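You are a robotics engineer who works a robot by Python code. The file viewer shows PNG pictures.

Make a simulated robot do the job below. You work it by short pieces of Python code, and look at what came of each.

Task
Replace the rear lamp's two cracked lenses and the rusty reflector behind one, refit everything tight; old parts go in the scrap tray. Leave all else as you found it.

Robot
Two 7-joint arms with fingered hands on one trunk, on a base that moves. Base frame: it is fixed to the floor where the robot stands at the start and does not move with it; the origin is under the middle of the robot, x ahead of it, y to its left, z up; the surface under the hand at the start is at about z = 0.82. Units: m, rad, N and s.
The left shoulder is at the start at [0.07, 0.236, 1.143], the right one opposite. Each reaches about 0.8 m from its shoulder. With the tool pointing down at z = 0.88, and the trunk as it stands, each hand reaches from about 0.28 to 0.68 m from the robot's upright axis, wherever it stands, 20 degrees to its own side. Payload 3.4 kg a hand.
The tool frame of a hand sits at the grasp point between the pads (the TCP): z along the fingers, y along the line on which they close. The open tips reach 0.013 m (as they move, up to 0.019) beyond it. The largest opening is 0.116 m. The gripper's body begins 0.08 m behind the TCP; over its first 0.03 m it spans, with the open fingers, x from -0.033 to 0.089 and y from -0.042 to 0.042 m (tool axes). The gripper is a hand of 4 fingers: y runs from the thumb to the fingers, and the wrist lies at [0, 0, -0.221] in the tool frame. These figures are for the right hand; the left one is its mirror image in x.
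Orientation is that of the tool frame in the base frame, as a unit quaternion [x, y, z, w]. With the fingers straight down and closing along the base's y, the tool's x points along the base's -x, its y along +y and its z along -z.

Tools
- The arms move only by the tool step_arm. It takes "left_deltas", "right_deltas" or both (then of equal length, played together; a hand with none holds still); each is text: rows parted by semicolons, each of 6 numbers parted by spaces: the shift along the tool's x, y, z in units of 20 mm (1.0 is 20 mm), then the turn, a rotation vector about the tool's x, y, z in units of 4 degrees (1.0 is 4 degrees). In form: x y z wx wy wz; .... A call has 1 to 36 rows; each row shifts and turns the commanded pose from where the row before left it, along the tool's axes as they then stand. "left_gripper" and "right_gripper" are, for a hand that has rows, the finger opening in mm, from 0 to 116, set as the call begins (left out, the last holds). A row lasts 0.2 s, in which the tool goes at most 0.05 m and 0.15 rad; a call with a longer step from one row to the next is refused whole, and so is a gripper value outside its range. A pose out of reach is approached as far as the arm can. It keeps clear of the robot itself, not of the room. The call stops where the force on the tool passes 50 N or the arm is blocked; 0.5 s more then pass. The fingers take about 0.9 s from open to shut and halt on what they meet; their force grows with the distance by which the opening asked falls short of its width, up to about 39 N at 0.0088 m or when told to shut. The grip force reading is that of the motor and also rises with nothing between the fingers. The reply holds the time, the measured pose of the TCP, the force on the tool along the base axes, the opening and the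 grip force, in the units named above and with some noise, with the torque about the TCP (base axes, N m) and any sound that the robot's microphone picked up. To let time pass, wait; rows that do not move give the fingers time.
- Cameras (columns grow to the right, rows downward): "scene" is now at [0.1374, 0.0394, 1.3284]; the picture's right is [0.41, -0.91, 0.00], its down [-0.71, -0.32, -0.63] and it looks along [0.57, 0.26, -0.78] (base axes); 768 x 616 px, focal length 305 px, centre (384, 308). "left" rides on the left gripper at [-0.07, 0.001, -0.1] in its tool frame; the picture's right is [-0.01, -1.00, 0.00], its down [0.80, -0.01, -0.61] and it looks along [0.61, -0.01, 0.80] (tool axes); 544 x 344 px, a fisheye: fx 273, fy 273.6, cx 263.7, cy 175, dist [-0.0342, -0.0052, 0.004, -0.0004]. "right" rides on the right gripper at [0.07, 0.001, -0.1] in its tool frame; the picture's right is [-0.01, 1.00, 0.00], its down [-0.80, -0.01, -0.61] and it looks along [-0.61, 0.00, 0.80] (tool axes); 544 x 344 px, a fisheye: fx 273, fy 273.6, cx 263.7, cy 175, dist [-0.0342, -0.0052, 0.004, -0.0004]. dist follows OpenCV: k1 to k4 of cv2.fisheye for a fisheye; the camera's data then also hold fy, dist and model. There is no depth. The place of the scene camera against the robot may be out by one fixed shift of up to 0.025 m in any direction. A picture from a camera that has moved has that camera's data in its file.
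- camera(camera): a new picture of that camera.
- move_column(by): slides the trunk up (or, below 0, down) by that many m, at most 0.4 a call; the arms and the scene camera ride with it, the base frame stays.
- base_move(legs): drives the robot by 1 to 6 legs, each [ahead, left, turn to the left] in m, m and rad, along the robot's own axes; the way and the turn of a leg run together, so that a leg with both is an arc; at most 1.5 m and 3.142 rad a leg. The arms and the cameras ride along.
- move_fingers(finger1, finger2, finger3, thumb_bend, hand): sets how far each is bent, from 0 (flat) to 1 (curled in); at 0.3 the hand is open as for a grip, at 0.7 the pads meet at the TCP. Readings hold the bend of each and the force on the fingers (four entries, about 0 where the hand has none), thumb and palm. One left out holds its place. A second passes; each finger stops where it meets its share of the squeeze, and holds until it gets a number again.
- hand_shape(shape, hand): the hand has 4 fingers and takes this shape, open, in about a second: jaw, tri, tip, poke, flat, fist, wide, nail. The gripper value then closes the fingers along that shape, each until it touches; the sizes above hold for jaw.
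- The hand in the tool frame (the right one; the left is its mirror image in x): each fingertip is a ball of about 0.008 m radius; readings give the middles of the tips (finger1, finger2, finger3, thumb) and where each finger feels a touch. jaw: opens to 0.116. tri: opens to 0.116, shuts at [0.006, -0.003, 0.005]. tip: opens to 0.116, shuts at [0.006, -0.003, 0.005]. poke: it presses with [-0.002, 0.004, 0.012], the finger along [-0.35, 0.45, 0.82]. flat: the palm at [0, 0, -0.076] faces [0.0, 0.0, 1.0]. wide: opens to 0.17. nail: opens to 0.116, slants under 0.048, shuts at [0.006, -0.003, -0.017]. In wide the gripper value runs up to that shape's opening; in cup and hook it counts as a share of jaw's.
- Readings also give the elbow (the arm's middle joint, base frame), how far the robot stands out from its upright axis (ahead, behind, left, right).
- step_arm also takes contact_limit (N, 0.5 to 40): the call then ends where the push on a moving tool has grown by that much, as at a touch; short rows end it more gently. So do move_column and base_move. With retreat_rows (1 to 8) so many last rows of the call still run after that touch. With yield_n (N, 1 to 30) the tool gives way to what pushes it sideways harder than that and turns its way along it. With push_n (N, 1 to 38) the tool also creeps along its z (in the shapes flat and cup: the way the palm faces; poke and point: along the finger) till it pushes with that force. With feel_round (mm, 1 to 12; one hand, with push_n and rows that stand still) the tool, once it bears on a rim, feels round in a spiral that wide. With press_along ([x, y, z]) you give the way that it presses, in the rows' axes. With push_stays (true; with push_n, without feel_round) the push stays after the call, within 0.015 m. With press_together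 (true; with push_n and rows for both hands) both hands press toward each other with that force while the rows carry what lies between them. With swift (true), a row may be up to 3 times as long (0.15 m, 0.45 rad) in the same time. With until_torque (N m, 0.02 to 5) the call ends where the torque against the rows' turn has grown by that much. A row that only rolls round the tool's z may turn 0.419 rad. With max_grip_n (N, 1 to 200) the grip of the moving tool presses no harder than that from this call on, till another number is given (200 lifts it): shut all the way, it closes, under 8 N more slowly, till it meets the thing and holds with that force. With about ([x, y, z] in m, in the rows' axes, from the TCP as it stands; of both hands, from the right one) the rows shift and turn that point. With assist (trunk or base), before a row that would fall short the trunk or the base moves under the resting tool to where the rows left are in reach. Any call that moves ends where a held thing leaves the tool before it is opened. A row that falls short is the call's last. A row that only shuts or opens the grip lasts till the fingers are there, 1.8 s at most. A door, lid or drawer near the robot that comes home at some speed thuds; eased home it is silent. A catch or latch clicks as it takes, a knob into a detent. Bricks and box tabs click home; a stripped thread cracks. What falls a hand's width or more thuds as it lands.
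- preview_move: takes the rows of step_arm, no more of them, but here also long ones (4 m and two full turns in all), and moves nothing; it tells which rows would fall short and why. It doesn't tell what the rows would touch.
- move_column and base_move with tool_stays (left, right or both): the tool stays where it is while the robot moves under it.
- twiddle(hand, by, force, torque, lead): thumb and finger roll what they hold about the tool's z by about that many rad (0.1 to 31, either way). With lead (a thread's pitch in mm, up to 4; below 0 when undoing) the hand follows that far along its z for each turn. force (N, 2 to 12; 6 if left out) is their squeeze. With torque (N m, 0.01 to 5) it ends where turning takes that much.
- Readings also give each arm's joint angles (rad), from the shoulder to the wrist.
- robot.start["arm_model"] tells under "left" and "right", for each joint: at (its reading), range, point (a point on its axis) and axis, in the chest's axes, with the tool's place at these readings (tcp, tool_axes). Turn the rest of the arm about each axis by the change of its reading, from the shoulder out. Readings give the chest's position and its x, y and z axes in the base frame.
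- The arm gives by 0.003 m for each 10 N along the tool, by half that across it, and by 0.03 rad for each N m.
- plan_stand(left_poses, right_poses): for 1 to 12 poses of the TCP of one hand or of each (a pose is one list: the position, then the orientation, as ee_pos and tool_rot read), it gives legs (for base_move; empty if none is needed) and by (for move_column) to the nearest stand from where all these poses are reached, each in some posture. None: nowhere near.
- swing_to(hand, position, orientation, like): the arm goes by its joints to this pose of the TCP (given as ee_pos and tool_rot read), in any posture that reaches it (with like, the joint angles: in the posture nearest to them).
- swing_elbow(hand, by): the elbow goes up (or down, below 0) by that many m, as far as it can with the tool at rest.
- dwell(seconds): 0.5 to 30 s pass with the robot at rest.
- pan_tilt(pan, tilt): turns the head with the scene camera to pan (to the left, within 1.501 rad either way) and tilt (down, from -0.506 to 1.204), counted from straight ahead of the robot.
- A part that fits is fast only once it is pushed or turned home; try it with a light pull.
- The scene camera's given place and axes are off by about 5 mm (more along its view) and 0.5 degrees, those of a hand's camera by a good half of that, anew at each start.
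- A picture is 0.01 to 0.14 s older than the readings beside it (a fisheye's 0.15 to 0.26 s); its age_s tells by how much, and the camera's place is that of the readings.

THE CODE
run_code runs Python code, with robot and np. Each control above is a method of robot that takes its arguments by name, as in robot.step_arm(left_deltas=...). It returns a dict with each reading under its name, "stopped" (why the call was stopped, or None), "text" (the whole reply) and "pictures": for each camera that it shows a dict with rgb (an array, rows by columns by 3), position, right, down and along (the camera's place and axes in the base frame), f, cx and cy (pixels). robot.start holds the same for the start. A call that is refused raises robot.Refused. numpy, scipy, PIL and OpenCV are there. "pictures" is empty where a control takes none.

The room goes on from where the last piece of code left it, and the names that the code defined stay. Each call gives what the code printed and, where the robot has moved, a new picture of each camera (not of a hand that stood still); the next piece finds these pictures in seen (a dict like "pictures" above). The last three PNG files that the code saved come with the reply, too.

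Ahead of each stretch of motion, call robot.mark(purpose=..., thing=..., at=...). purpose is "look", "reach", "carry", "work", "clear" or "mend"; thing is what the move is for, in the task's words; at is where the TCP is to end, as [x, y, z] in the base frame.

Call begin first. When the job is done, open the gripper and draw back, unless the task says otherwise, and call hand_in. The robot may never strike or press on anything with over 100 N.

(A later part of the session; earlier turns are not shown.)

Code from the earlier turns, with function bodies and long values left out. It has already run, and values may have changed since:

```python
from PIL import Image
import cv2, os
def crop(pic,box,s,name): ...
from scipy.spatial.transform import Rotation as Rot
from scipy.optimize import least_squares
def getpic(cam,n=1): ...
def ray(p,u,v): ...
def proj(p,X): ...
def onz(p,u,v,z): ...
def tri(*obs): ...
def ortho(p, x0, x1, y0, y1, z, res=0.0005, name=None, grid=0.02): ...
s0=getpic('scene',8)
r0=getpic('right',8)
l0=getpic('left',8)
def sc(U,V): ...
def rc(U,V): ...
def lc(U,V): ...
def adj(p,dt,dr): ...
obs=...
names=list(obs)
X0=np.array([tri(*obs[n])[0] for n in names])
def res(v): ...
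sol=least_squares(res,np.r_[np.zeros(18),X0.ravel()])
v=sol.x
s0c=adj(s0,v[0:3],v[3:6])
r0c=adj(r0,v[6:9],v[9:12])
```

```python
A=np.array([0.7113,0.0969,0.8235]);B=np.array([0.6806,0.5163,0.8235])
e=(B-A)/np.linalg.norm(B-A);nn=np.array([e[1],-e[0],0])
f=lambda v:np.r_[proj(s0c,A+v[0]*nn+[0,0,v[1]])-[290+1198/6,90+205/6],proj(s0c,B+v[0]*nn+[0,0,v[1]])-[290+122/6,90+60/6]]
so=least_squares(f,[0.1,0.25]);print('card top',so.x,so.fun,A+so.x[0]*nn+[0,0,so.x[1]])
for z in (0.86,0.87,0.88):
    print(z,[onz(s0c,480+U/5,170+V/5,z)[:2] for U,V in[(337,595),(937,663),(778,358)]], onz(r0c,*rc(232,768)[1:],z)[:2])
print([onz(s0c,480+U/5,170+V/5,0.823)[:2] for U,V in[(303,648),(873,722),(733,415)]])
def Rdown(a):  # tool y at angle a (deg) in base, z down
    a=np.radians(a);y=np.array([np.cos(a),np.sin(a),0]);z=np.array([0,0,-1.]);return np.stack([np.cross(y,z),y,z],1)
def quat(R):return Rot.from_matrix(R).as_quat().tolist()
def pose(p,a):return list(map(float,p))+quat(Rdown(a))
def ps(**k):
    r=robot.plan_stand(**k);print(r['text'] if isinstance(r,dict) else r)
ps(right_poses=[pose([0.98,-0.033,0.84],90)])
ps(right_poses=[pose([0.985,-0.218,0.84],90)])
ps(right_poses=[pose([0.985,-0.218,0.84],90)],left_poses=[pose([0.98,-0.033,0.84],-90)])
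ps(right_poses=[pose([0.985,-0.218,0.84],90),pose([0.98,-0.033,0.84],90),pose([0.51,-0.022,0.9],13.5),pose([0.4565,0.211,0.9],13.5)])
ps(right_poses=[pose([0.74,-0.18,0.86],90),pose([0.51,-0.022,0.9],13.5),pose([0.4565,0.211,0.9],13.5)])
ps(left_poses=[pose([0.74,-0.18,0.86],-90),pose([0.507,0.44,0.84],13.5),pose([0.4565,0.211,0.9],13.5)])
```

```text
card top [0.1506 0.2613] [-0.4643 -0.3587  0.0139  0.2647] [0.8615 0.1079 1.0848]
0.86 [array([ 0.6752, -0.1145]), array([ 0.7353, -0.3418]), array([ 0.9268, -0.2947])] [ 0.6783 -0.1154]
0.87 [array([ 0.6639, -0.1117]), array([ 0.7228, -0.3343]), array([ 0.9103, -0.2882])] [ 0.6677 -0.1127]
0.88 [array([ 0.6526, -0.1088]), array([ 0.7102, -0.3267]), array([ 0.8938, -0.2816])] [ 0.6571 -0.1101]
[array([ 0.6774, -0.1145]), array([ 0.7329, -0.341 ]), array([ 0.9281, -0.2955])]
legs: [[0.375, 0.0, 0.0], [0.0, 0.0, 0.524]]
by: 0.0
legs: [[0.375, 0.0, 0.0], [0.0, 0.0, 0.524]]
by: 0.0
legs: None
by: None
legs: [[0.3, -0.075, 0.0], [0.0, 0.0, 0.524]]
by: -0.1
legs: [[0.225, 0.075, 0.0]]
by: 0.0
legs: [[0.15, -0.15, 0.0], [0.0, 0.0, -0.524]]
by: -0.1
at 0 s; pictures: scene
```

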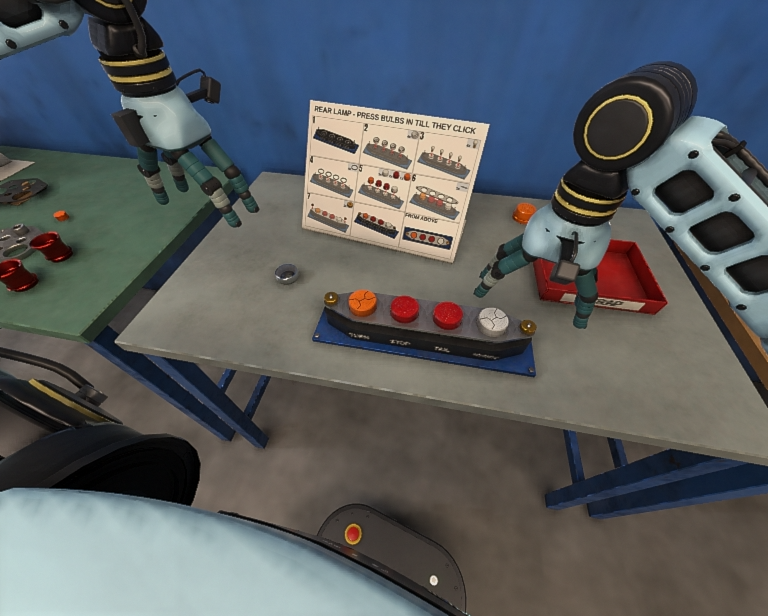

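```python
from scipy.spatial.transform import Slerp
from scipy.interpolate import PchipInterpolator
ST=dict(robot.start)
def upd(r,show=True):
    for k,x in r.items():
        if k!='pictures': ST[k]=x
    if show: brief(r)
    return r
def yaw(h):
    R=Rot.from_quat(ST[h+'_tool_rot']).as_matrix();return np.degrees(np.arctan2(R[1,1],R[0,1]))
def brief(r):
    print('t',r.get('t'),'stopped:',r.get('stopped'))
    known=('t','left_','right_','trunk','robot x','stands','chest','head')
    for ln in r['text'].split('\n'):
        if not ln.startswith(known[1:]) and not ln.startswith('t:'): print('  >',ln)
    for h in('left','right'):
        if h+'_ee_pos' in r:
            R=Rot.from_quat(r[h+'_tool_rot']).as_matrix()
            print(' ',h,np.array(r[h+'_ee_pos']),'yaw %.1f'%yaw(h),'z',np.round(R[:,2],3),'F',r[h+'_contact_force'],'M',r[h+'_moment'],'w',r[h+'_width'],'g',r[h+'_gripper_force'],'ff',r[h+'_finger forces'])
def cur(h): return np.array(ST[h+'_ee_pos']),Rot.from_quat(ST[h+'_tool_rot']).as_matrix()
def tips(h):
    p,R=cur(h);return p+np.array(ST[h+'_fingertips'])@R.T
def path(h,wps,n=None,v=0.035,w=0.12,start=None,ease=True):
    # wps: list of (pos, yaw_deg or R); smooth path; returns list of poses
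    p0,R0=start if start is not None else cur(h)
    Ps=[p0];Rs=[R0]
    for p,a in wps:
        Ps.append(np.array(p,float));Rs.append(Rs[-1] if a is None else (Rdown(a) if np.isscalar(a) else a))
    d=[max(np.linalg.norm(Ps[i+1]-Ps[i])/v,Rot.from_matrix(Rs[i].T@Rs[i+1]).magnitude()/w,1e-3) for i in range(len(wps))]
    s=np.r_[0,np.cumsum(d)]
    if n is None: n=int(np.ceil(s[-1]*(1.15 if ease else 1)))+(1 if ease else 0)
    u=np.linspace(0,1,n+1)
    if ease and n>2:
        sp=np.minimum(1,np.minimum(np.arange(n)+1,n-np.arange(n))/2.5);u=np.r_[0,np.cumsum(sp)/sp.sum()]
    u=np.clip(u*s[-1],0,s[-1])
    P=PchipInterpolator(s,np.array(Ps))(u) if len(wps)>1 else p0+np.outer(u/s[-1],Ps[1]-p0)
    R=Slerp(s,Rot.from_matrix(np.array(Rs)))(u).as_matrix()
    return list(zip(P,R))
def rows(pl):
    out=[]
    for (p,R),(q,Q) in zip(pl[:-1],pl[1:]):
        out.append(' '.join('%.4f'%x for x in np.r_[R.T@(q-p)/0.02,Rot.from_matrix(R.T@Q).as_rotvec()/np.radians(4)]))
    return '; '.join(out)
def mk(left=None,right=None,n=None,**k):
    W={h:x for h,x in(('left',left),('right',right)) if x is not None}
    if n is None: n=max(len(path(h,x,**k))-1 for h,x in W.items())
    return {h+'_deltas':rows(path(h,x,n=n,**k)) for h,x in W.items()}
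def go(left=None,right=None,n=None,v=0.035,w=0.12,ease=True,hold=0,**kw):
    a=mk(left,right,n,v=v,w=w,ease=ease)
    if hold: a={k:x+'; 0 0 0 0 0 0'*hold for k,x in a.items()}
    return upd(robot.step_arm(**a,**kw))
def pv(left=None,right=None,n=None,**k):
    r=robot.preview_move(**mk(left,right,n,**k));print(r['text']);return r
NL=np.array([0.4405,0.2712,0.9015]);NR=np.array([0.5256,-0.0819,0.9014])
ax=(NL-NR);ax[2]=0;print(np.linalg.norm(ax));ax/=np.linalg.norm(ax);nv=np.array([ax[1],-ax[0],0]);A0=np.degrees(np.arctan2(nv[1],nv[0]));print(A0)
pv(left=[(NL+[0,0,0.04],A0+180),(NL+[0,0,-0.01],None)],right=[(NR+[0,0,0.04],A0),(NR+[0,0,-0.01],None)]);
```

```text
0.3632101595495368
13.550340993635036
every row is in reach
left fingertips at the last pose, as now bent (base frame): [[0.371, 0.274, 0.885], [0.38, 0.237, 0.885], [0.508, 0.267, 0.885], [0.499, 0.304, 0.885]]
right fingertips at the last pose, as now bent (base frame): [[0.585, -0.049, 0.886], [0.593, -0.086, 0.886], [0.465, -0.117, 0.886], [0.456, -0.08, 0.886]]
at 0 s; pictures: scene
```

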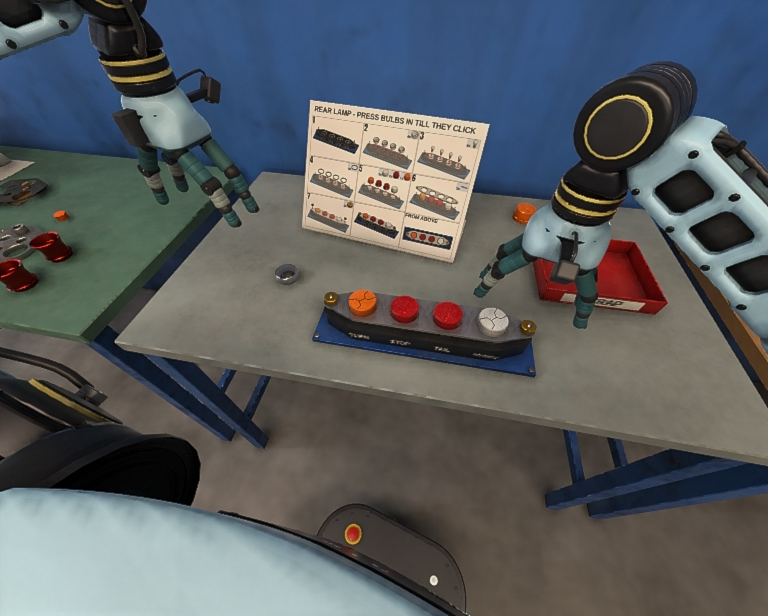

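```python
def over(h,X,a,off):  # TCP such that tool-frame point off sits at X
    return np.array(X)-Rdown(a)@np.array(off)
tl=over('left',NL+[0,0,0.035],A0+180,[-0.006,-0.003,0]);tr=over('right',NR+[0,0,0.035],A0,[0.006,-0.003,0])
robot.mark(purpose='reach',thing='the two thumb nuts of the rear lamp',at=tr.tolist())
upd(robot.hand_shape(shape='tip',hand='right'),False)
upd(robot.hand_shape(shape='tip',hand='left'),False)
print(ST['left_fingertips'],ST['right_fingertips'])
r=go(left=[(tl,A0+180)],right=[(tr,A0)],left_gripper=44,right_gripper=44)
print(ST['left_fingertips'],ST['right_fingertips'],ST['left_bend'])
print(r['text'])
```

```text
[[-0.0186, 0.0658, 0.0044], [0.0188, 0.0664, 0.0048], [0.0194, -0.066, 0.0053], [-0.0188, -0.066, 0.0039]] [[0.0187, 0.0659, 0.0055], [-0.0192, 0.0661, 0.0052], [-0.0188, -0.0663, 0.0053], [0.0193, -0.0669, 0.0047]]
t 6.9 stopped: None
  > left joints allow a turn about the tool's z of: [4.014, -2.094]
  > right joints allow a turn about the tool's z of: [2.269, -3.665]
  left [0.4381 0.2648 0.9345] yaw -166.4 z [ 0.002  0.006 -1.   ] F [0.3, 0.6, 0.8] M [0.02, -0.01, 0.01] w 0.0434 g 0.0 ff [0.1, 0.1, 0.1, 0.1, 0.0, 0.0]
  right [ 0.5283 -0.0882  0.9363] yaw 13.6 z [-0.002  0.001 -1.   ] F [0.9, -0.3, -0.2] M [0.02, 0.05, -0.04] w 0.0433 g 0.0 ff [0.1, 0.1, 0.0, 0.0, 0.0, 0.0]
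[[-0.0188, 0.0305, 0.0042], [0.0187, 0.0298, 0.0046], [0.0194, -0.03, 0.0042], [-0.0187, -0.0295, 0.0053]] [[0.0186, 0.0299, 0.0047], [-0.0191, 0.03, 0.0052], [-0.0197, -0.0299, 0.0053], [0.0192, -0.0282, 0.0056]] [0.55, 0.55, 0.55, 0.55]
t: 6.9
left_ee_pos: [0.4381, 0.2648, 0.9345]
left_tool_rot: [0.786, -0.619, -0.001, -0.003]
left_contact_force: [0.3, 0.6, 0.8]
left_moment: [0.02, -0.01, 0.01]
left_width: 0.0434
left_gripper_force: 0.0
left_shape: tip
left_bend: [0.55, 0.55, 0.55, 0.55]
left_finger forces: [0.1, 0.1, 0.1, 0.1, 0.0, 0.0]
left_fingertips: [[-0.0188, 0.0305, 0.0042], [0.0187, 0.0298, 0.0046], [0.0194, -0.03, 0.0042], [-0.0187, -0.0295, 0.0053]]
left_joint angles: [-0.651, 2.346, 0.478, 1.974, -1.103, 1.079, 0.953]
left_elbow: [0.2127, 0.4211, 1.2877]
right_ee_pos: [0.5283, -0.0882, 0.9363]
right_tool_rot: [0.619, 0.786, 0.0, -0.001]
right_contact_force: [0.9, -0.3, -0.2]
right_moment: [0.02, 0.05, -0.04]
right_width: 0.0433
right_gripper_force: 0.0
right_shape: tip
right_bend: [0.55, 0.55, 0.55, 0.55]
right_finger forces: [0.1, 0.1, 0.0, 0.0, 0.0, 0.0]
right_fingertips: [[0.0186, 0.0299, 0.0047], [-0.0191, 0.03, 0.0052], [-0.0197, -0.0299, 0.0053], [0.0192, -0.0282, 0.0056]]
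right_joint angles: [1.464, 0.407, -1.372, 1.386, 1.445, -1.707, 0.723]
right_elbow: [0.3323, -0.3171, 1.1204]
left joints allow a turn about the tool's z of: [4.014, -2.094]
right joints allow a turn about the tool's z of: [2.269, -3.665]
trunk travel left (down, up): [-0.65, 0.29]
robot x, y, heading: [0.0026, -0.0005, 0.001]
stands out: [0.597, 0.263, 0.5, 0.389]
chest position: [0.002, 0.0007, 1.1442]
chest axes: [[1.0, 0.0, -0.0014], [0.0, 1.0, -0.0003], [0.0014, 0.0003, 1.0]]
head pan, tilt: [0.424, 0.89]
at 7 s; pictures: scene, right, left
```

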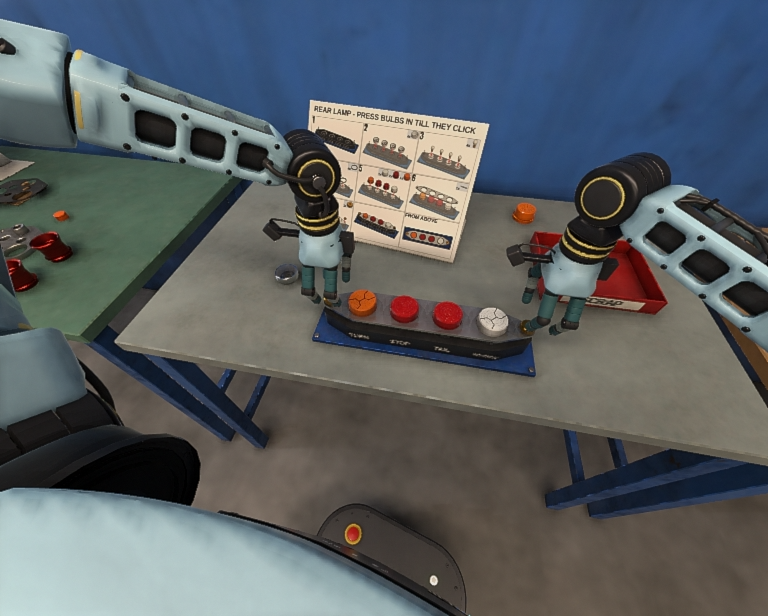

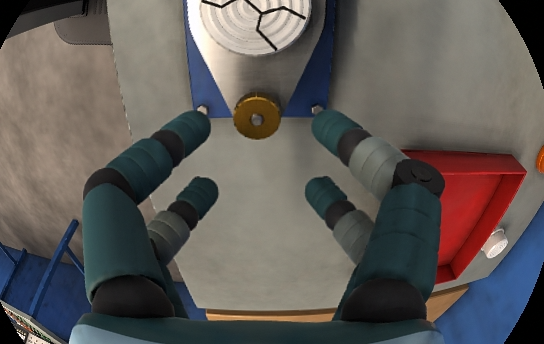

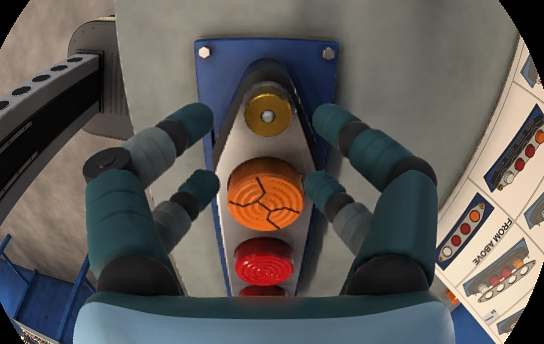

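```python
s1=getpic('scene',4); r1=getpic('right',6); l1=getpic('left',6)
crop(r1,(170,0,350,150),7,'a.png')
crop(l1,(180,30,360,240),6,'b.png')
crop(r0,(180,55,340,165),8,'c.png')
```

```text
at 7 s; pictures: a.png, b.png, c.png
```

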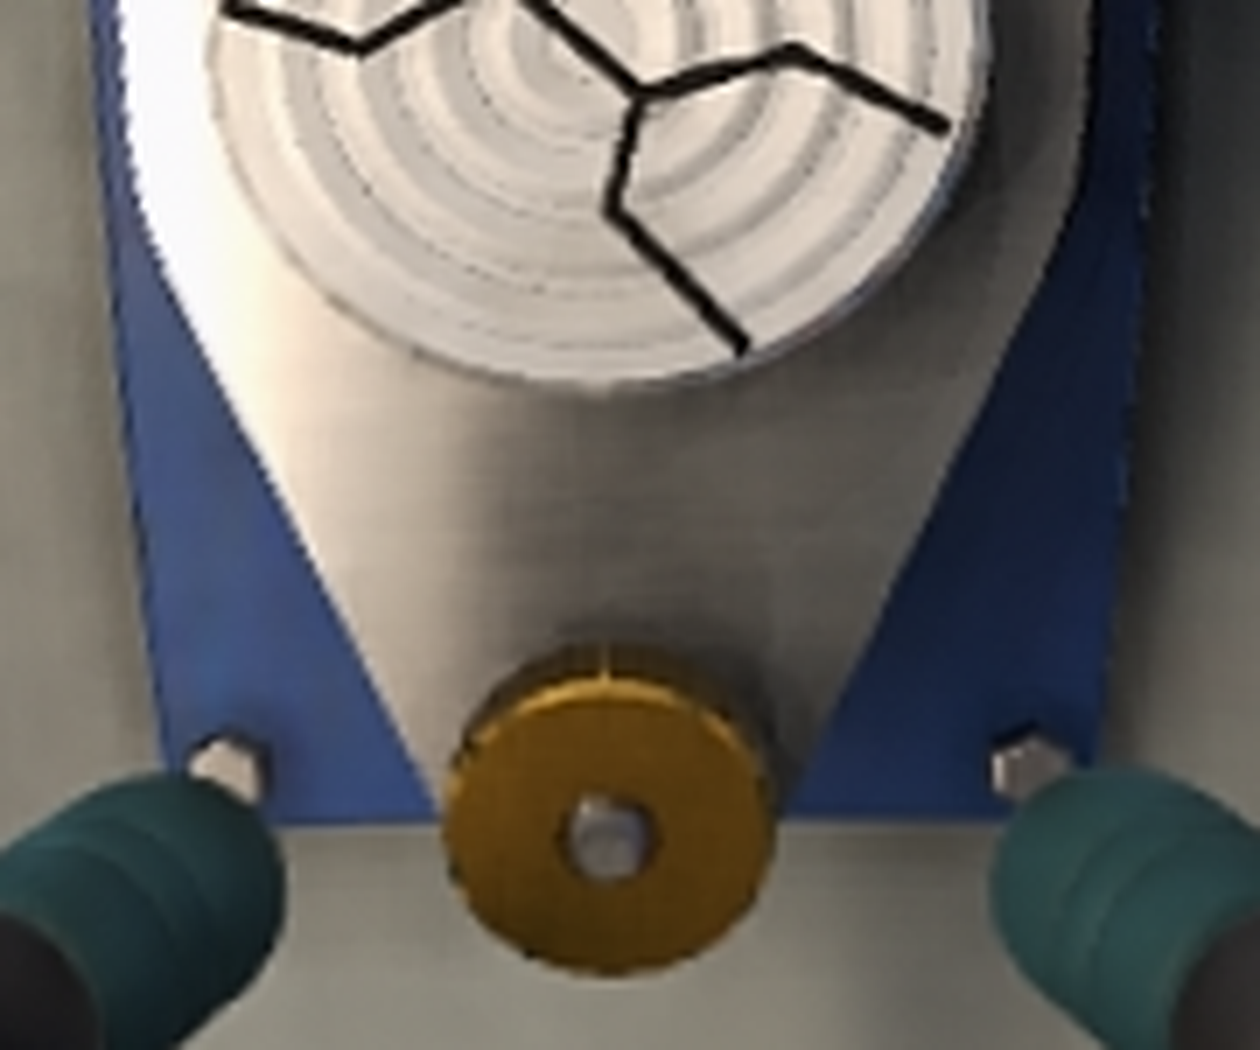

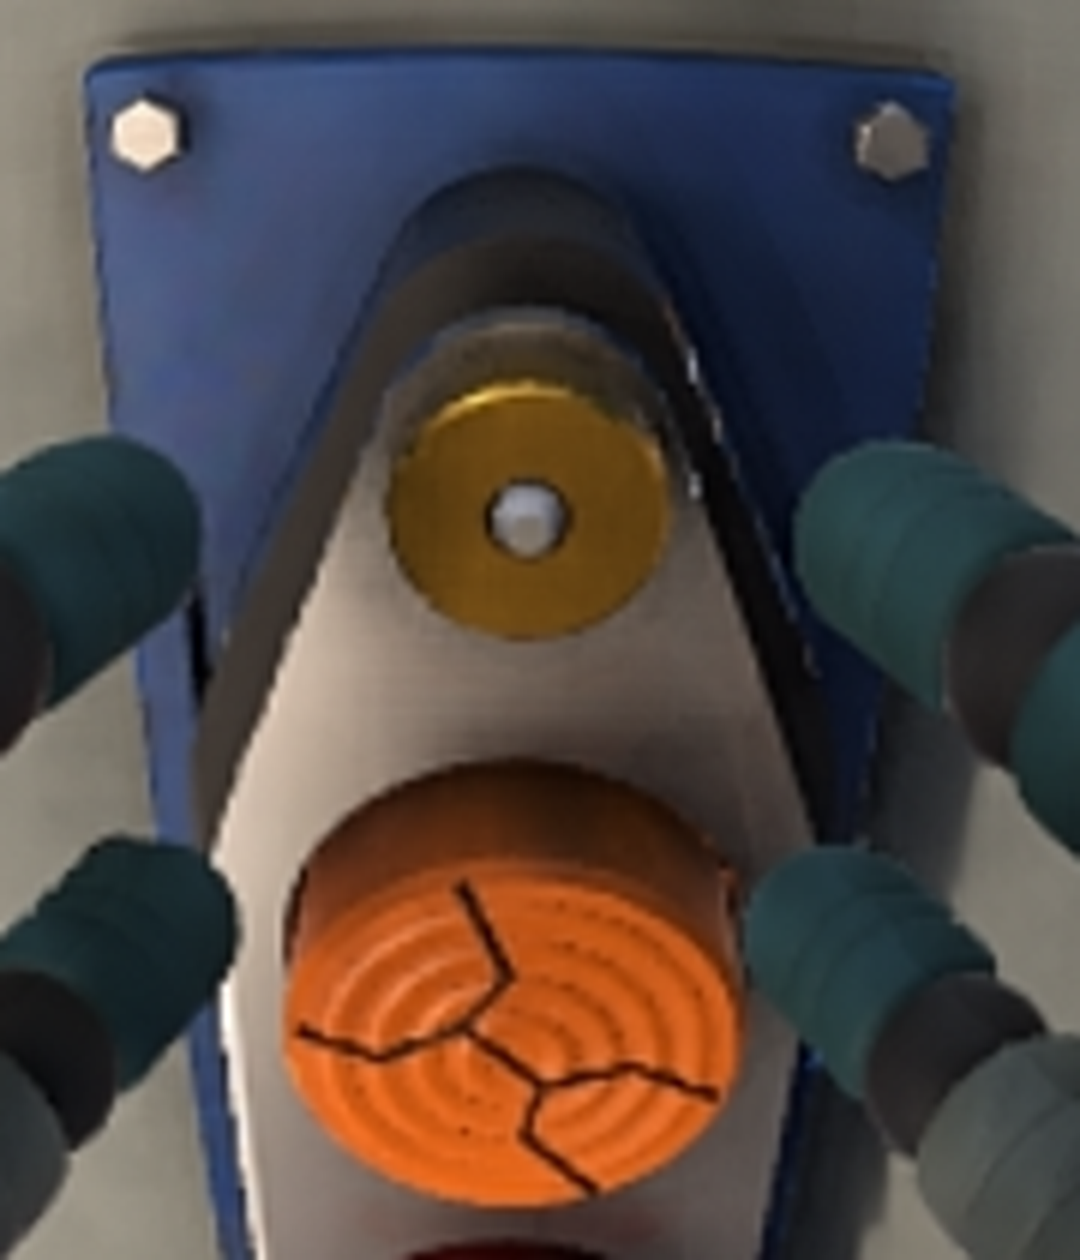

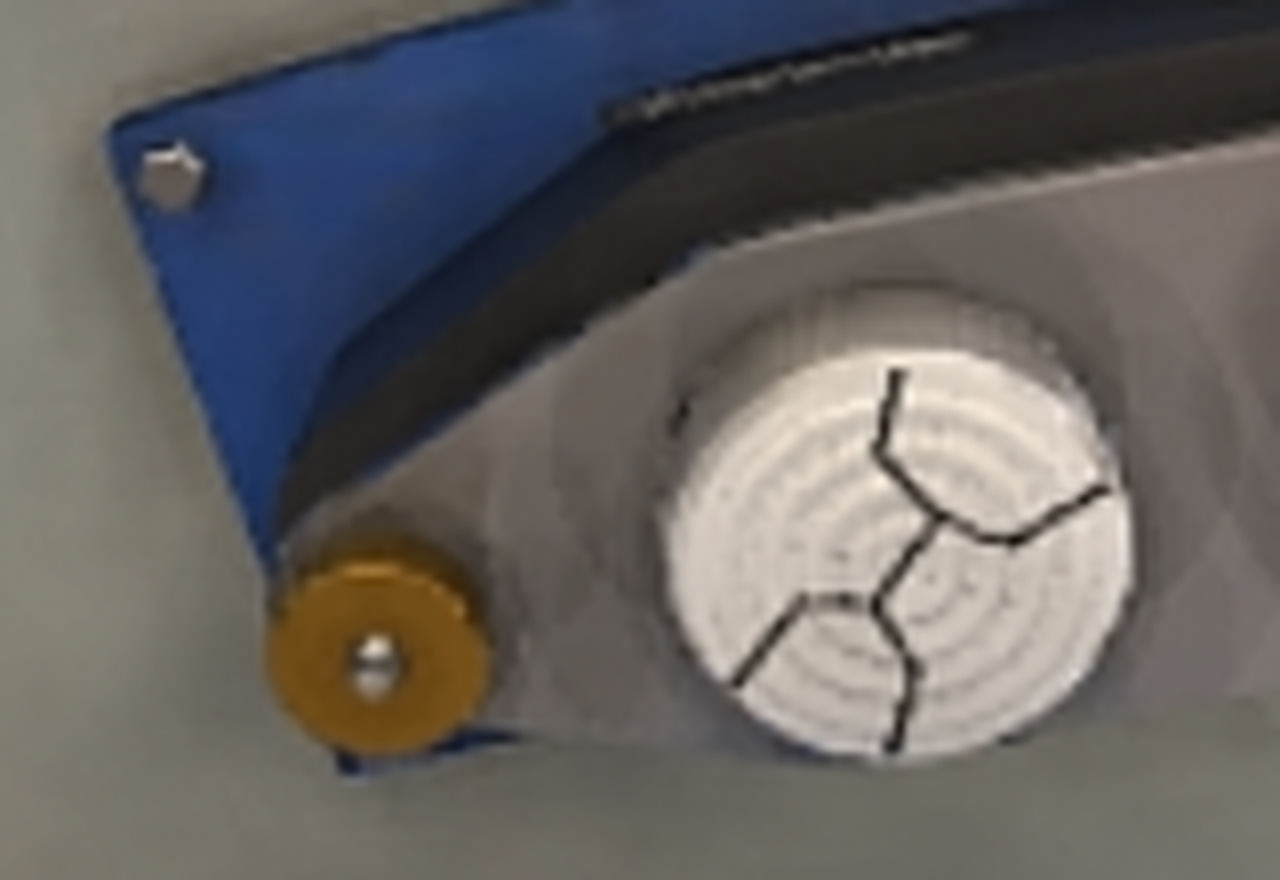

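```python
def tag(p,name): p['cam']=name; return p
for p in(s0,s1):tag(p,'scene')
for p in(r0,r1):tag(p,'right')
for p in(l0,l1):tag(p,'left')
CAL={k:np.zeros(6) for k in('scene','right','left')}
def cal(p,c=None,extra=None):
    c=CAL[p['cam']] if c is None else c
    M=np.stack([p['right'],p['down'],p['along']],1)
    dt=M@c[:3];dr=M@c[3:]
    if extra is not None: dt=dt+extra[:3];dr=dr+extra[3:]
    return adj(p,dt,dr)
a=lambda U,V:(r1,170+U/7,V/7); b=lambda U,V:(l1,180+U/6,30+V/6); c=lambda U,V:(r0,180+U/8,55+V/8)
OBS={k:list(x) for k,x in obs.items() if k not in('tc','no','refl')}
OBS.update({'wJ1':[a(640,97),c(877,605)],'wB1':[a(793,52),c(914,672)],'wE1':[a(947,130),c(892,752)],'wB2':[a(611,208),c(803,599)],'wE2':[a(746,350),c(735,687)],'wB3':[a(360,49),c(880,450)],'wE3':[a(222,8),c(898,370)],
'nutR':[a(608,828),c(378,657)],'bR':[sc(1220,583),a(228,772),c(172,177)],
'oJ1':[b(466,1028),lc(621,200)],'oB1':[b(510,973),lc(590,181)],'oE1':[b(461,881),lc(543,203)],'oB2':[b(380,1058),lc(637,245)],'oE2':[b(298,1030),lc(627,287)],
'oJ2':[b(543,1087),lc(650,163)],'oB3':[b(633,1068),lc(637,120)],'oE3':[b(718,1097),lc(650,70)],'oB4':[b(526,1135),lc(680,172)],'oE4':[b(597,1193),lc(712,133)],
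'nutL':[b(528,512),lc(365,172)]})
OBS['bL'].append(b(146,134));OBS['Lstud'].append(b(527,527));OBS['Rstud'].append(a(608,845));OBS['cL'].append(b(87,68))
LEVEL=[['Lstud','Rstud'],['nutL','nutR'],['or','r1','r2','wh'],['bL','bR'],['cL','cR'],['card','card2','tb'],[k for k in OBS if k[0] in'ow' and k[1] in'JBE']]
tL,tR=tips('left'),tips('right')
KNOWN=[(tR[3],a(156,903),1.5),(tR[0],a(1121,899),1.5),(tL[0],b(90,547),1.5),(tL[3],b(905,550),1.5)]
def BA(verbose=True):
    names=list(OBS);pics={}
    for n in names:
        for p,u,w in OBS[n]:pics[id(p)]=p
    pid=list(pics);X0=np.array([tri(*[(cal(p),u,w) for p,u,w in OBS[n]])[0] for n in names]);cn=['scene','right','left']
    def res(v):
        C={k:v[6*i:6*i+6] for i,k in enumerate(cn)};E=v[18:18+6*len(pid)].reshape(-1,6);X=v[18+6*len(pid):].reshape(-1,3)
        Q={i:cal(pics[i],C[pics[i]['cam']],E[j]) for j,i in enumerate(pid)};r=[]
        for n,x in zip(names,X):
            for p,u,w in OBS[n]:r+=list((proj(Q[id(p)],x)-[u,w])/0.5)
        for x,(p,u,w),sg in KNOWN:r+=list((proj(cal(p,C[p['cam']]),x)-[u,w])/sg)
        r+=list(C['scene']/([0.015]*3+[0.007]*3))+list(C['right']/([0.002]*3+[0.004]*3))+list(C['left']/([0.002]*3+[0.004]*3))+list((E/([0.0004]*3+[0.0015]*3)).ravel())
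        for g in LEVEL:
            z=X[[names.index(k) for k in g],2];r+=list((z-z.mean())/0.0003)
        return np.array(r)
    so=least_squares(res,np.r_[np.concatenate([CAL[k] for k in cn]),np.zeros(6*len(pid)),X0.ravel()],loss='soft_l1')
    for i,k in enumerate(cn):CAL[k]=so.x[6*i:6*i+6].copy()
    X=dict(zip(names,so.x[18+6*len(pid):].reshape(-1,3)))
    if verbose:print(CAL,'rms',np.sqrt(np.mean(so.fun**2)))
    return X
X=BA()
for k in('Lstud','Rstud','nutL','nutR','or','r1','r2','wh','bL','bR','cL','cR','card','wJ1','oJ1'):print(k,X[k])
for x,(p,u,w),sg in KNOWN:print(proj(cal(p),x)-[u,w])
def fitc(p,pts,z):
    Q=np.array([onz(cal(p),u,w,z)[:2] for _,u,w in pts]);A=np.c_[2*Q,np.ones(len(Q))];s=np.linalg.lstsq(A,(Q**2).sum(1),rcond=None)[0]
    r=np.sqrt(s[2]+s[0]**2+s[1]**2);return s[:2],round(2*r,4),round(np.std(np.linalg.norm(Q-s[:2],axis=1)),5)
zn=X['nutR'][2]
print('nutR',fitc(r1,[a(441,830),a(777,830),a(608,978),a(608,678),a(490,935),a(727,935)],zn))
print('nutL',fitc(l1,[b(386,510),b(673,510),b(528,641),b(528,380)],zn))
print('white',fitc(r1,[a(210,60),a(985,60),a(600,388),a(330,300),a(850,305)],X['wJ1'][2]))
print('orange',fitc(l1,[b(285,1040),b(742,1040),b(515,1207),b(515,858)],X['wJ1'][2]))
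```

```text
{'scene': array([ 0.0152,  0.0024, -0.0152, -0.0015, -0.0024,  0.0027]), 'right': array([ 0.0012, -0.0023,  0.0014,  0.0001, -0.0037, -0.004 ]), 'left': array([-0.0001,  0.0014, -0.002 , -0.0008,  0.0011, -0.0001])} rms 0.4368118090980671
Lstud [0.4393 0.271  0.8998]
Rstud [ 0.5249 -0.0818  0.8997]
nutL [0.4394 0.2713 0.8976]
nutR [ 0.5247 -0.0813  0.8976]
or [0.4553 0.2109 0.9033]
r1 [0.4727 0.1326 0.903 ]
r2 [0.4909 0.0551 0.9031]
wh [ 0.5093 -0.0217  0.9032]
bL [0.3875 0.2837 0.8302]
bR [ 0.4845 -0.1158  0.8301]
cL [0.3775 0.2903 0.8258]
cR [ 0.4771 -0.126   0.8258]
card [0.7111 0.0973 0.8205]
wJ1 [ 0.5144 -0.0247  0.905 ]
oJ1 [0.4472 0.2138 0.9049]
[ 1.0338 -0.0455]
[-0.8855  2.1859]
[-0.4061 -0.0204]
[-0.2754 -0.5322]
nutR (array([ 0.5246, -0.0816]), np.float64(0.0262), np.float64(6e-05))
nutL (array([0.4393, 0.2712]), np.float64(0.0268), np.float64(6e-05))
white (array([ 0.5103, -0.0211]), np.float64(0.05), np.float64(0.00013))
orange (array([0.4528, 0.2121]), np.float64(0.0517), np.float64(0.00052))
at 7 s; pictures: none, as the robot has not moved
```

```python
def oncyl(p,u,w,c,r):
    q=cal(p);d=ray(q,u,w);o=q['position'][:2]-np.array(c[:2]);A=d[:2]@d[:2];B=2*o@d[:2];C=o@o-r*r
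    t=(-B-np.sqrt(B*B-4*A*C))/(2*A);return q['position']+t*d
NL=np.array([0.4393,0.2712,0.8976]);NR=np.array([0.5246,-0.0816,0.8976])
ax=(NL-NR);ax[2]=0;ax/=np.linalg.norm(ax);nv=np.array([ax[1],-ax[0],0]);A0=np.degrees(np.arctan2(nv[1],nv[0]));C0=(NL+NR)/2
print(A0,np.linalg.norm(NL-NR),C0)
print('nut bottom',oncyl(*b(528,322),NL,0.013),oncyl(*a(608,641),NR,0.013),'top',oncyl(*b(528,380),NL,0.013),oncyl(*a(608,678),NR,0.013))
LENS=[C0+ax*s for s in(0.12,0.04,-0.04,-0.12)];print(LENS)
print('lens foot',oncyl(*b(515,760),LENS[0],0.025),oncyl(*b(515,858),LENS[0],0.025),oncyl(*c(900,285),LENS[3],0.025))
def lampxy(P):P=np.array(P)-C0;return np.array([P@ax,P@nv,P[2]+C0[2]])
for z in(0.883,0.886,0.889):
    print(z,[lampxy(onz(cal(p),u,w,z)) for p,u,w in[a(130,180),a(1082,180),b(212,860),b(815,830),b(528,308),c(720,255),c(1280,145),c(1280,700)]])
crop(l1,(235,70,305,145),14,'a.png')
```

```text
13.592128712505327 0.3629654666769278 [0.4819 0.0948 0.8976]
nut bottom [0.4363 0.2838 0.8791] [ 0.5215 -0.069   0.889 ] top [0.4359 0.2838 0.8964] [ 0.5218 -0.0689  0.8973]
[array([0.4537, 0.2114, 0.8976]), array([0.4725, 0.1337, 0.8976]), array([0.4914, 0.0559, 0.8976]), array([ 0.5102, -0.0218,  0.8976])]
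lens foot [0.4472 0.2356 0.8836] [0.447  0.2355 0.9019] [ 0.4852 -0.0207  0.883 ]
0.883 [array([-0.1292, -0.0367,  0.883 ]), array([-0.1305,  0.0366,  0.883 ]), array([ 0.1305, -0.0364,  0.883 ]), array([0.1352, 0.0346, 0.883 ]), array([ 0.1972, -0.0001,  0.883 ]), array([-0.1322, -0.0322,  0.883 ]), array([-0.0668, -0.0325,  0.883 ]), array([-0.0753,  0.0413,  0.883 ])]
0.886 [array([-0.1289, -0.0359,  0.886 ]), array([-0.1303,  0.036 ,  0.886 ]), array([ 0.1327, -0.0358,  0.886 ]), array([0.1373, 0.0338, 0.886 ]), array([ 0.1981, -0.0002,  0.886 ]), array([-0.132 , -0.0332,  0.886 ]), array([-0.0674, -0.0335,  0.886 ]), array([-0.0759,  0.0394,  0.886 ])]
0.889 [array([-0.1287, -0.0351,  0.889 ]), array([-0.13  ,  0.0354,  0.889 ]), array([ 0.135 , -0.0351,  0.889 ]), array([0.1395, 0.0331, 0.889 ]), array([ 0.1991, -0.0002,  0.889 ]), array([-0.1318, -0.0342,  0.889 ]), array([-0.0681, -0.0345,  0.889 ]), array([-0.0764,  0.0374,  0.889 ])]
at 7 s; pictures: a.png
```

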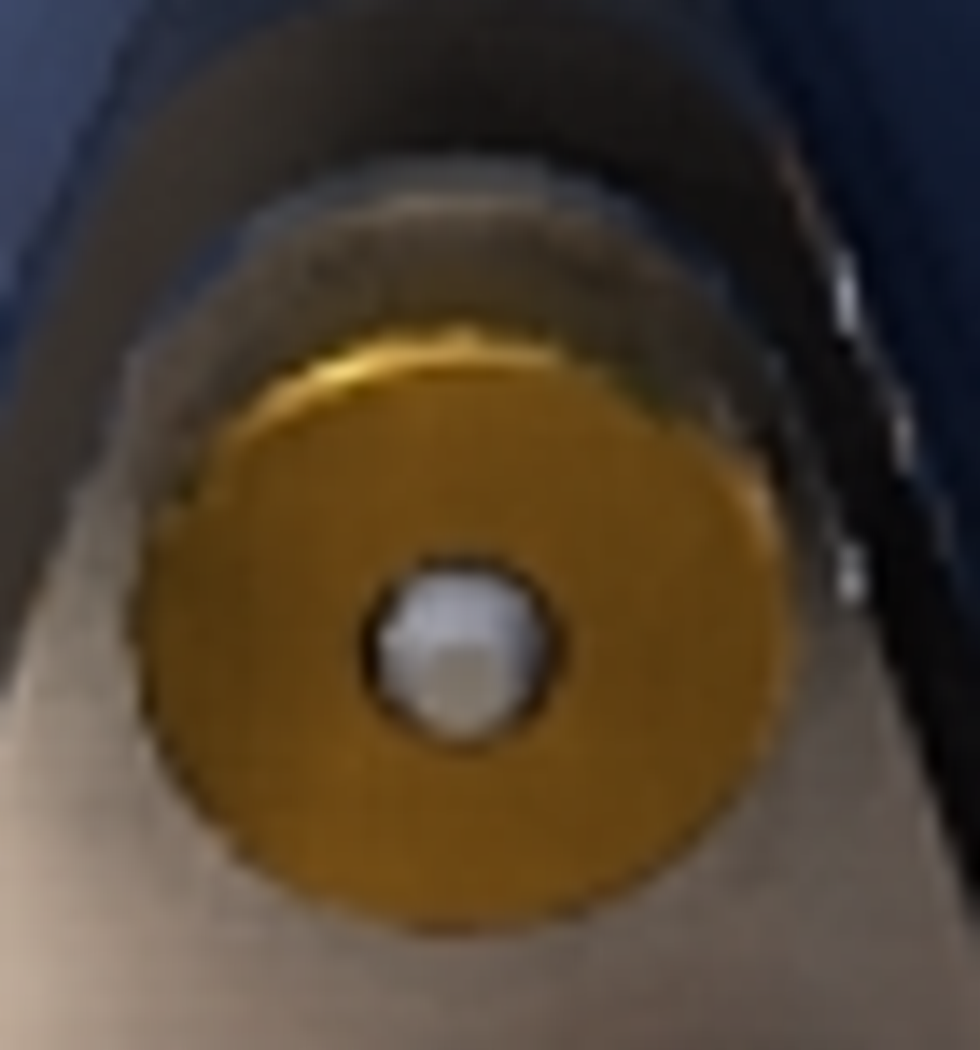

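```python
gl=np.r_[NL[:2],0.8985];gr=np.r_[NR[:2],0.8985]
robot.mark(purpose='reach',thing='the two thumb nuts of the rear lamp',at=gr.tolist())
r=go(left=[(gl+[0,0,0.014],A0+180),(gl,None)],right=[(gr+[0,0,0.014],A0),(gr,None)],v=0.012,left_gripper=24,right_gripper=24,contact_limit=6)
print(ST['left_fingertips'],ST['right_fingertips'])
Z='0 0 0 0 0 0'
if not r['stopped']:
    r=upd(robot.step_arm(right_deltas=Z+';'+Z+';'+Z,right_gripper=0))
    print(ST['right_fingertips'],ST['right_bend'])
```

```text
t 9.1 stopped: None
  > left joints allow a turn about the tool's z of: [4.014, -2.094]
  > right joints allow a turn about the tool's z of: [2.269, -3.665]
  left [0.4383 0.2712 0.9015] yaw -166.5 z [ 0.003 -0.005 -1.   ] F [-1.5, 1.3, 12.9] M [-0.21, 0.0, -0.01] w 0.0245 g 0.0 ff [0.0, 0.0, 0.1, 0.1, 0.0, 0.0]
  right [ 0.5251 -0.0828  0.9018] yaw 13.5 z [-0.002  0.004 -1.   ] F [1.1, -0.8, 10.1] M [0.15, -0.01, -0.02] w 0.0245 g 0.0 ff [0.0, 0.0, 0.1, 0.0, 0.1, 0.0]
[[-0.0191, 0.0204, 0.0037], [0.0193, 0.02, 0.0041], [0.0188, -0.0209, 0.0039], [-0.0187, -0.0203, 0.0047]] [[0.0185, 0.02, 0.0049], [-0.0191, 0.02, 0.0046], [-0.0189, -0.0196, 0.0041], [0.0192, -0.0204, 0.0052]]
t 10.3 stopped: None
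  > right joints allow a turn about the tool's z of: [2.269, -3.665]
  left [0.4382 0.2711 0.9018] yaw -166.5 z [ 0.003 -0.005 -1.   ] F [-1.2, 1.3, 11.5] M [-0.15, 0.01, -0.01] w 0.0239 g 0.1 ff [0.0, 0.8, 0.8, 0.1, 0.0, 0.1]
  right [ 0.5238 -0.0829  0.9022] yaw 13.5 z [-0.002  0.004 -1.   ] F [-2.0, -1.8, 11.2] M [0.11, 0.07, -0.02] w 0.0 g 20.2 ff [0.4, 0.1, 0.0, 0.0, 0.3, 0.0]
[[0.0186, 0.0079, 0.0051], [-0.0194, 0.0059, 0.0061], [-0.0192, -0.0066, 0.0065], [0.0191, -0.0063, 0.0059]] [0.7, 0.7, 0.7, 0.7]
at 10 s; pictures: scene, right, left
```

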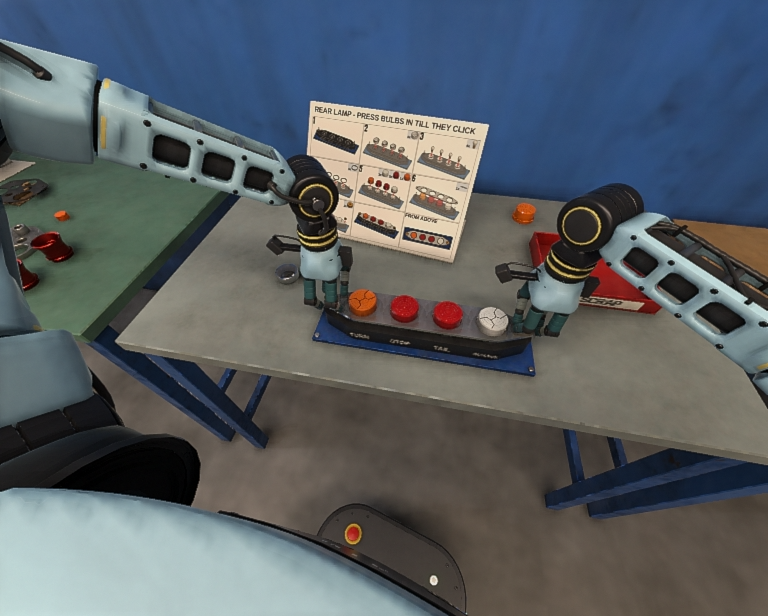

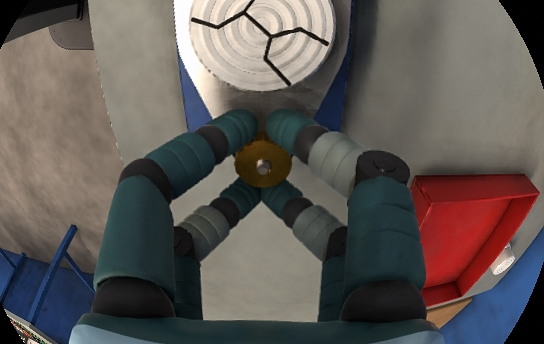

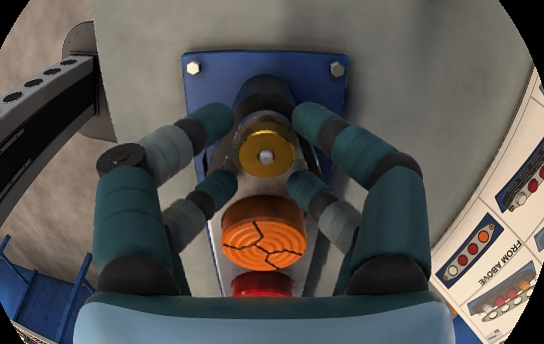

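```python
print(r['text'])
r2=tag(getpic('right',6),'right'); l2=tag(getpic('left',6),'left')
crop(r2,(180,0,350,220),6,'a.png')
crop(l2,(175,45,360,280),5.5,'b.png')
print(proj(cal(r2),NR),proj(cal(l2),NL),proj(cal(r2),tips('right')),proj(cal(l2),tips('left')))
```

```text
t: 10.3
left_ee_pos: [0.4382, 0.2711, 0.9018]
left_tool_rot: [0.785, -0.619, 0.003, 0.001]
left_contact_force: [-1.2, 1.3, 11.5]
left_mean force: [-0.39, 1.5, 11.01]
left_moment: [-0.15, 0.01, -0.01]
left_width: 0.0239
left_gripper_force: 0.1
left_shape: tip
left_bend: [0.62, 0.62, 0.62, 0.62]
left_finger forces: [0.0, 0.8, 0.8, 0.1, 0.0, 0.1]
left_fingertips: [[-0.0191, 0.0204, 0.0037], [0.0188, 0.0196, 0.0057], [0.0195, -0.0199, 0.0047], [-0.0187, -0.0203, 0.0047]]
left_touch: [-, [0.0195, 0.0218, 0.0133], [0.0182, -0.0221, 0.014], -]
left_joint angles: [-0.726, 2.344, 0.447, 1.958, -1.147, 0.995, 0.946]
left_elbow: [0.2233, 0.4218, 1.2735]
right_ee_pos: [0.5238, -0.0829, 0.9022]
right_tool_rot: [0.619, 0.785, 0.001, -0.002]
right_contact_force: [-2.0, -1.8, 11.2]
right_mean force: [-0.46, -1.28, 8.53]
right_moment: [0.11, 0.07, -0.02]
right_width: 0.0
right_gripper_force: 20.2
right_shape: tip
right_bend: [0.7, 0.7, 0.7, 0.7]
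right_finger forces: [0.4, 0.1, 0.0, 0.0, 0.3, 0.0]
right_fingertips: [[0.0186, 0.0079, 0.0051], [-0.0194, 0.0059, 0.0061], [-0.0192, -0.0066, 0.0065], [0.0191, -0.0063, 0.0059]]
right_touch: [-, -, -, [0.0176, -0.0051, 0.0112]]
right_joint angles: [1.401, 0.401, -1.395, 1.391, 1.401, -1.648, 0.731]
right_elbow: [0.3311, -0.3185, 1.1048]
right joints allow a turn about the tool's z of: [2.269, -3.665]
trunk travel left (down, up): [-0.65, 0.29]
robot x, y, heading: [0.0026, -0.0005, 0.001]
stands out: [0.576, 0.263, 0.5, 0.387]
chest position: [-0.0003, -0.0006, 1.145]
chest axes: [[1.0, -0.0001, 0.0006], [0.0001, 1.0, 0.0001], [-0.0006, -0.0001, 1.0]]
head pan, tilt: [0.424, 0.89]
[263.3515 159.6733] [265.0134 154.6608] [[279.2796 124.5519]
 [273.204  191.7266]
 [248.417  190.9274]
 [245.631  122.78  ]] [[215.6929 117.781 ]
 [224.0923 183.3817]
 [301.1591 186.3375]
 [309.8484 118.5331]]
at 10 s; pictures: a.png, b.png
```

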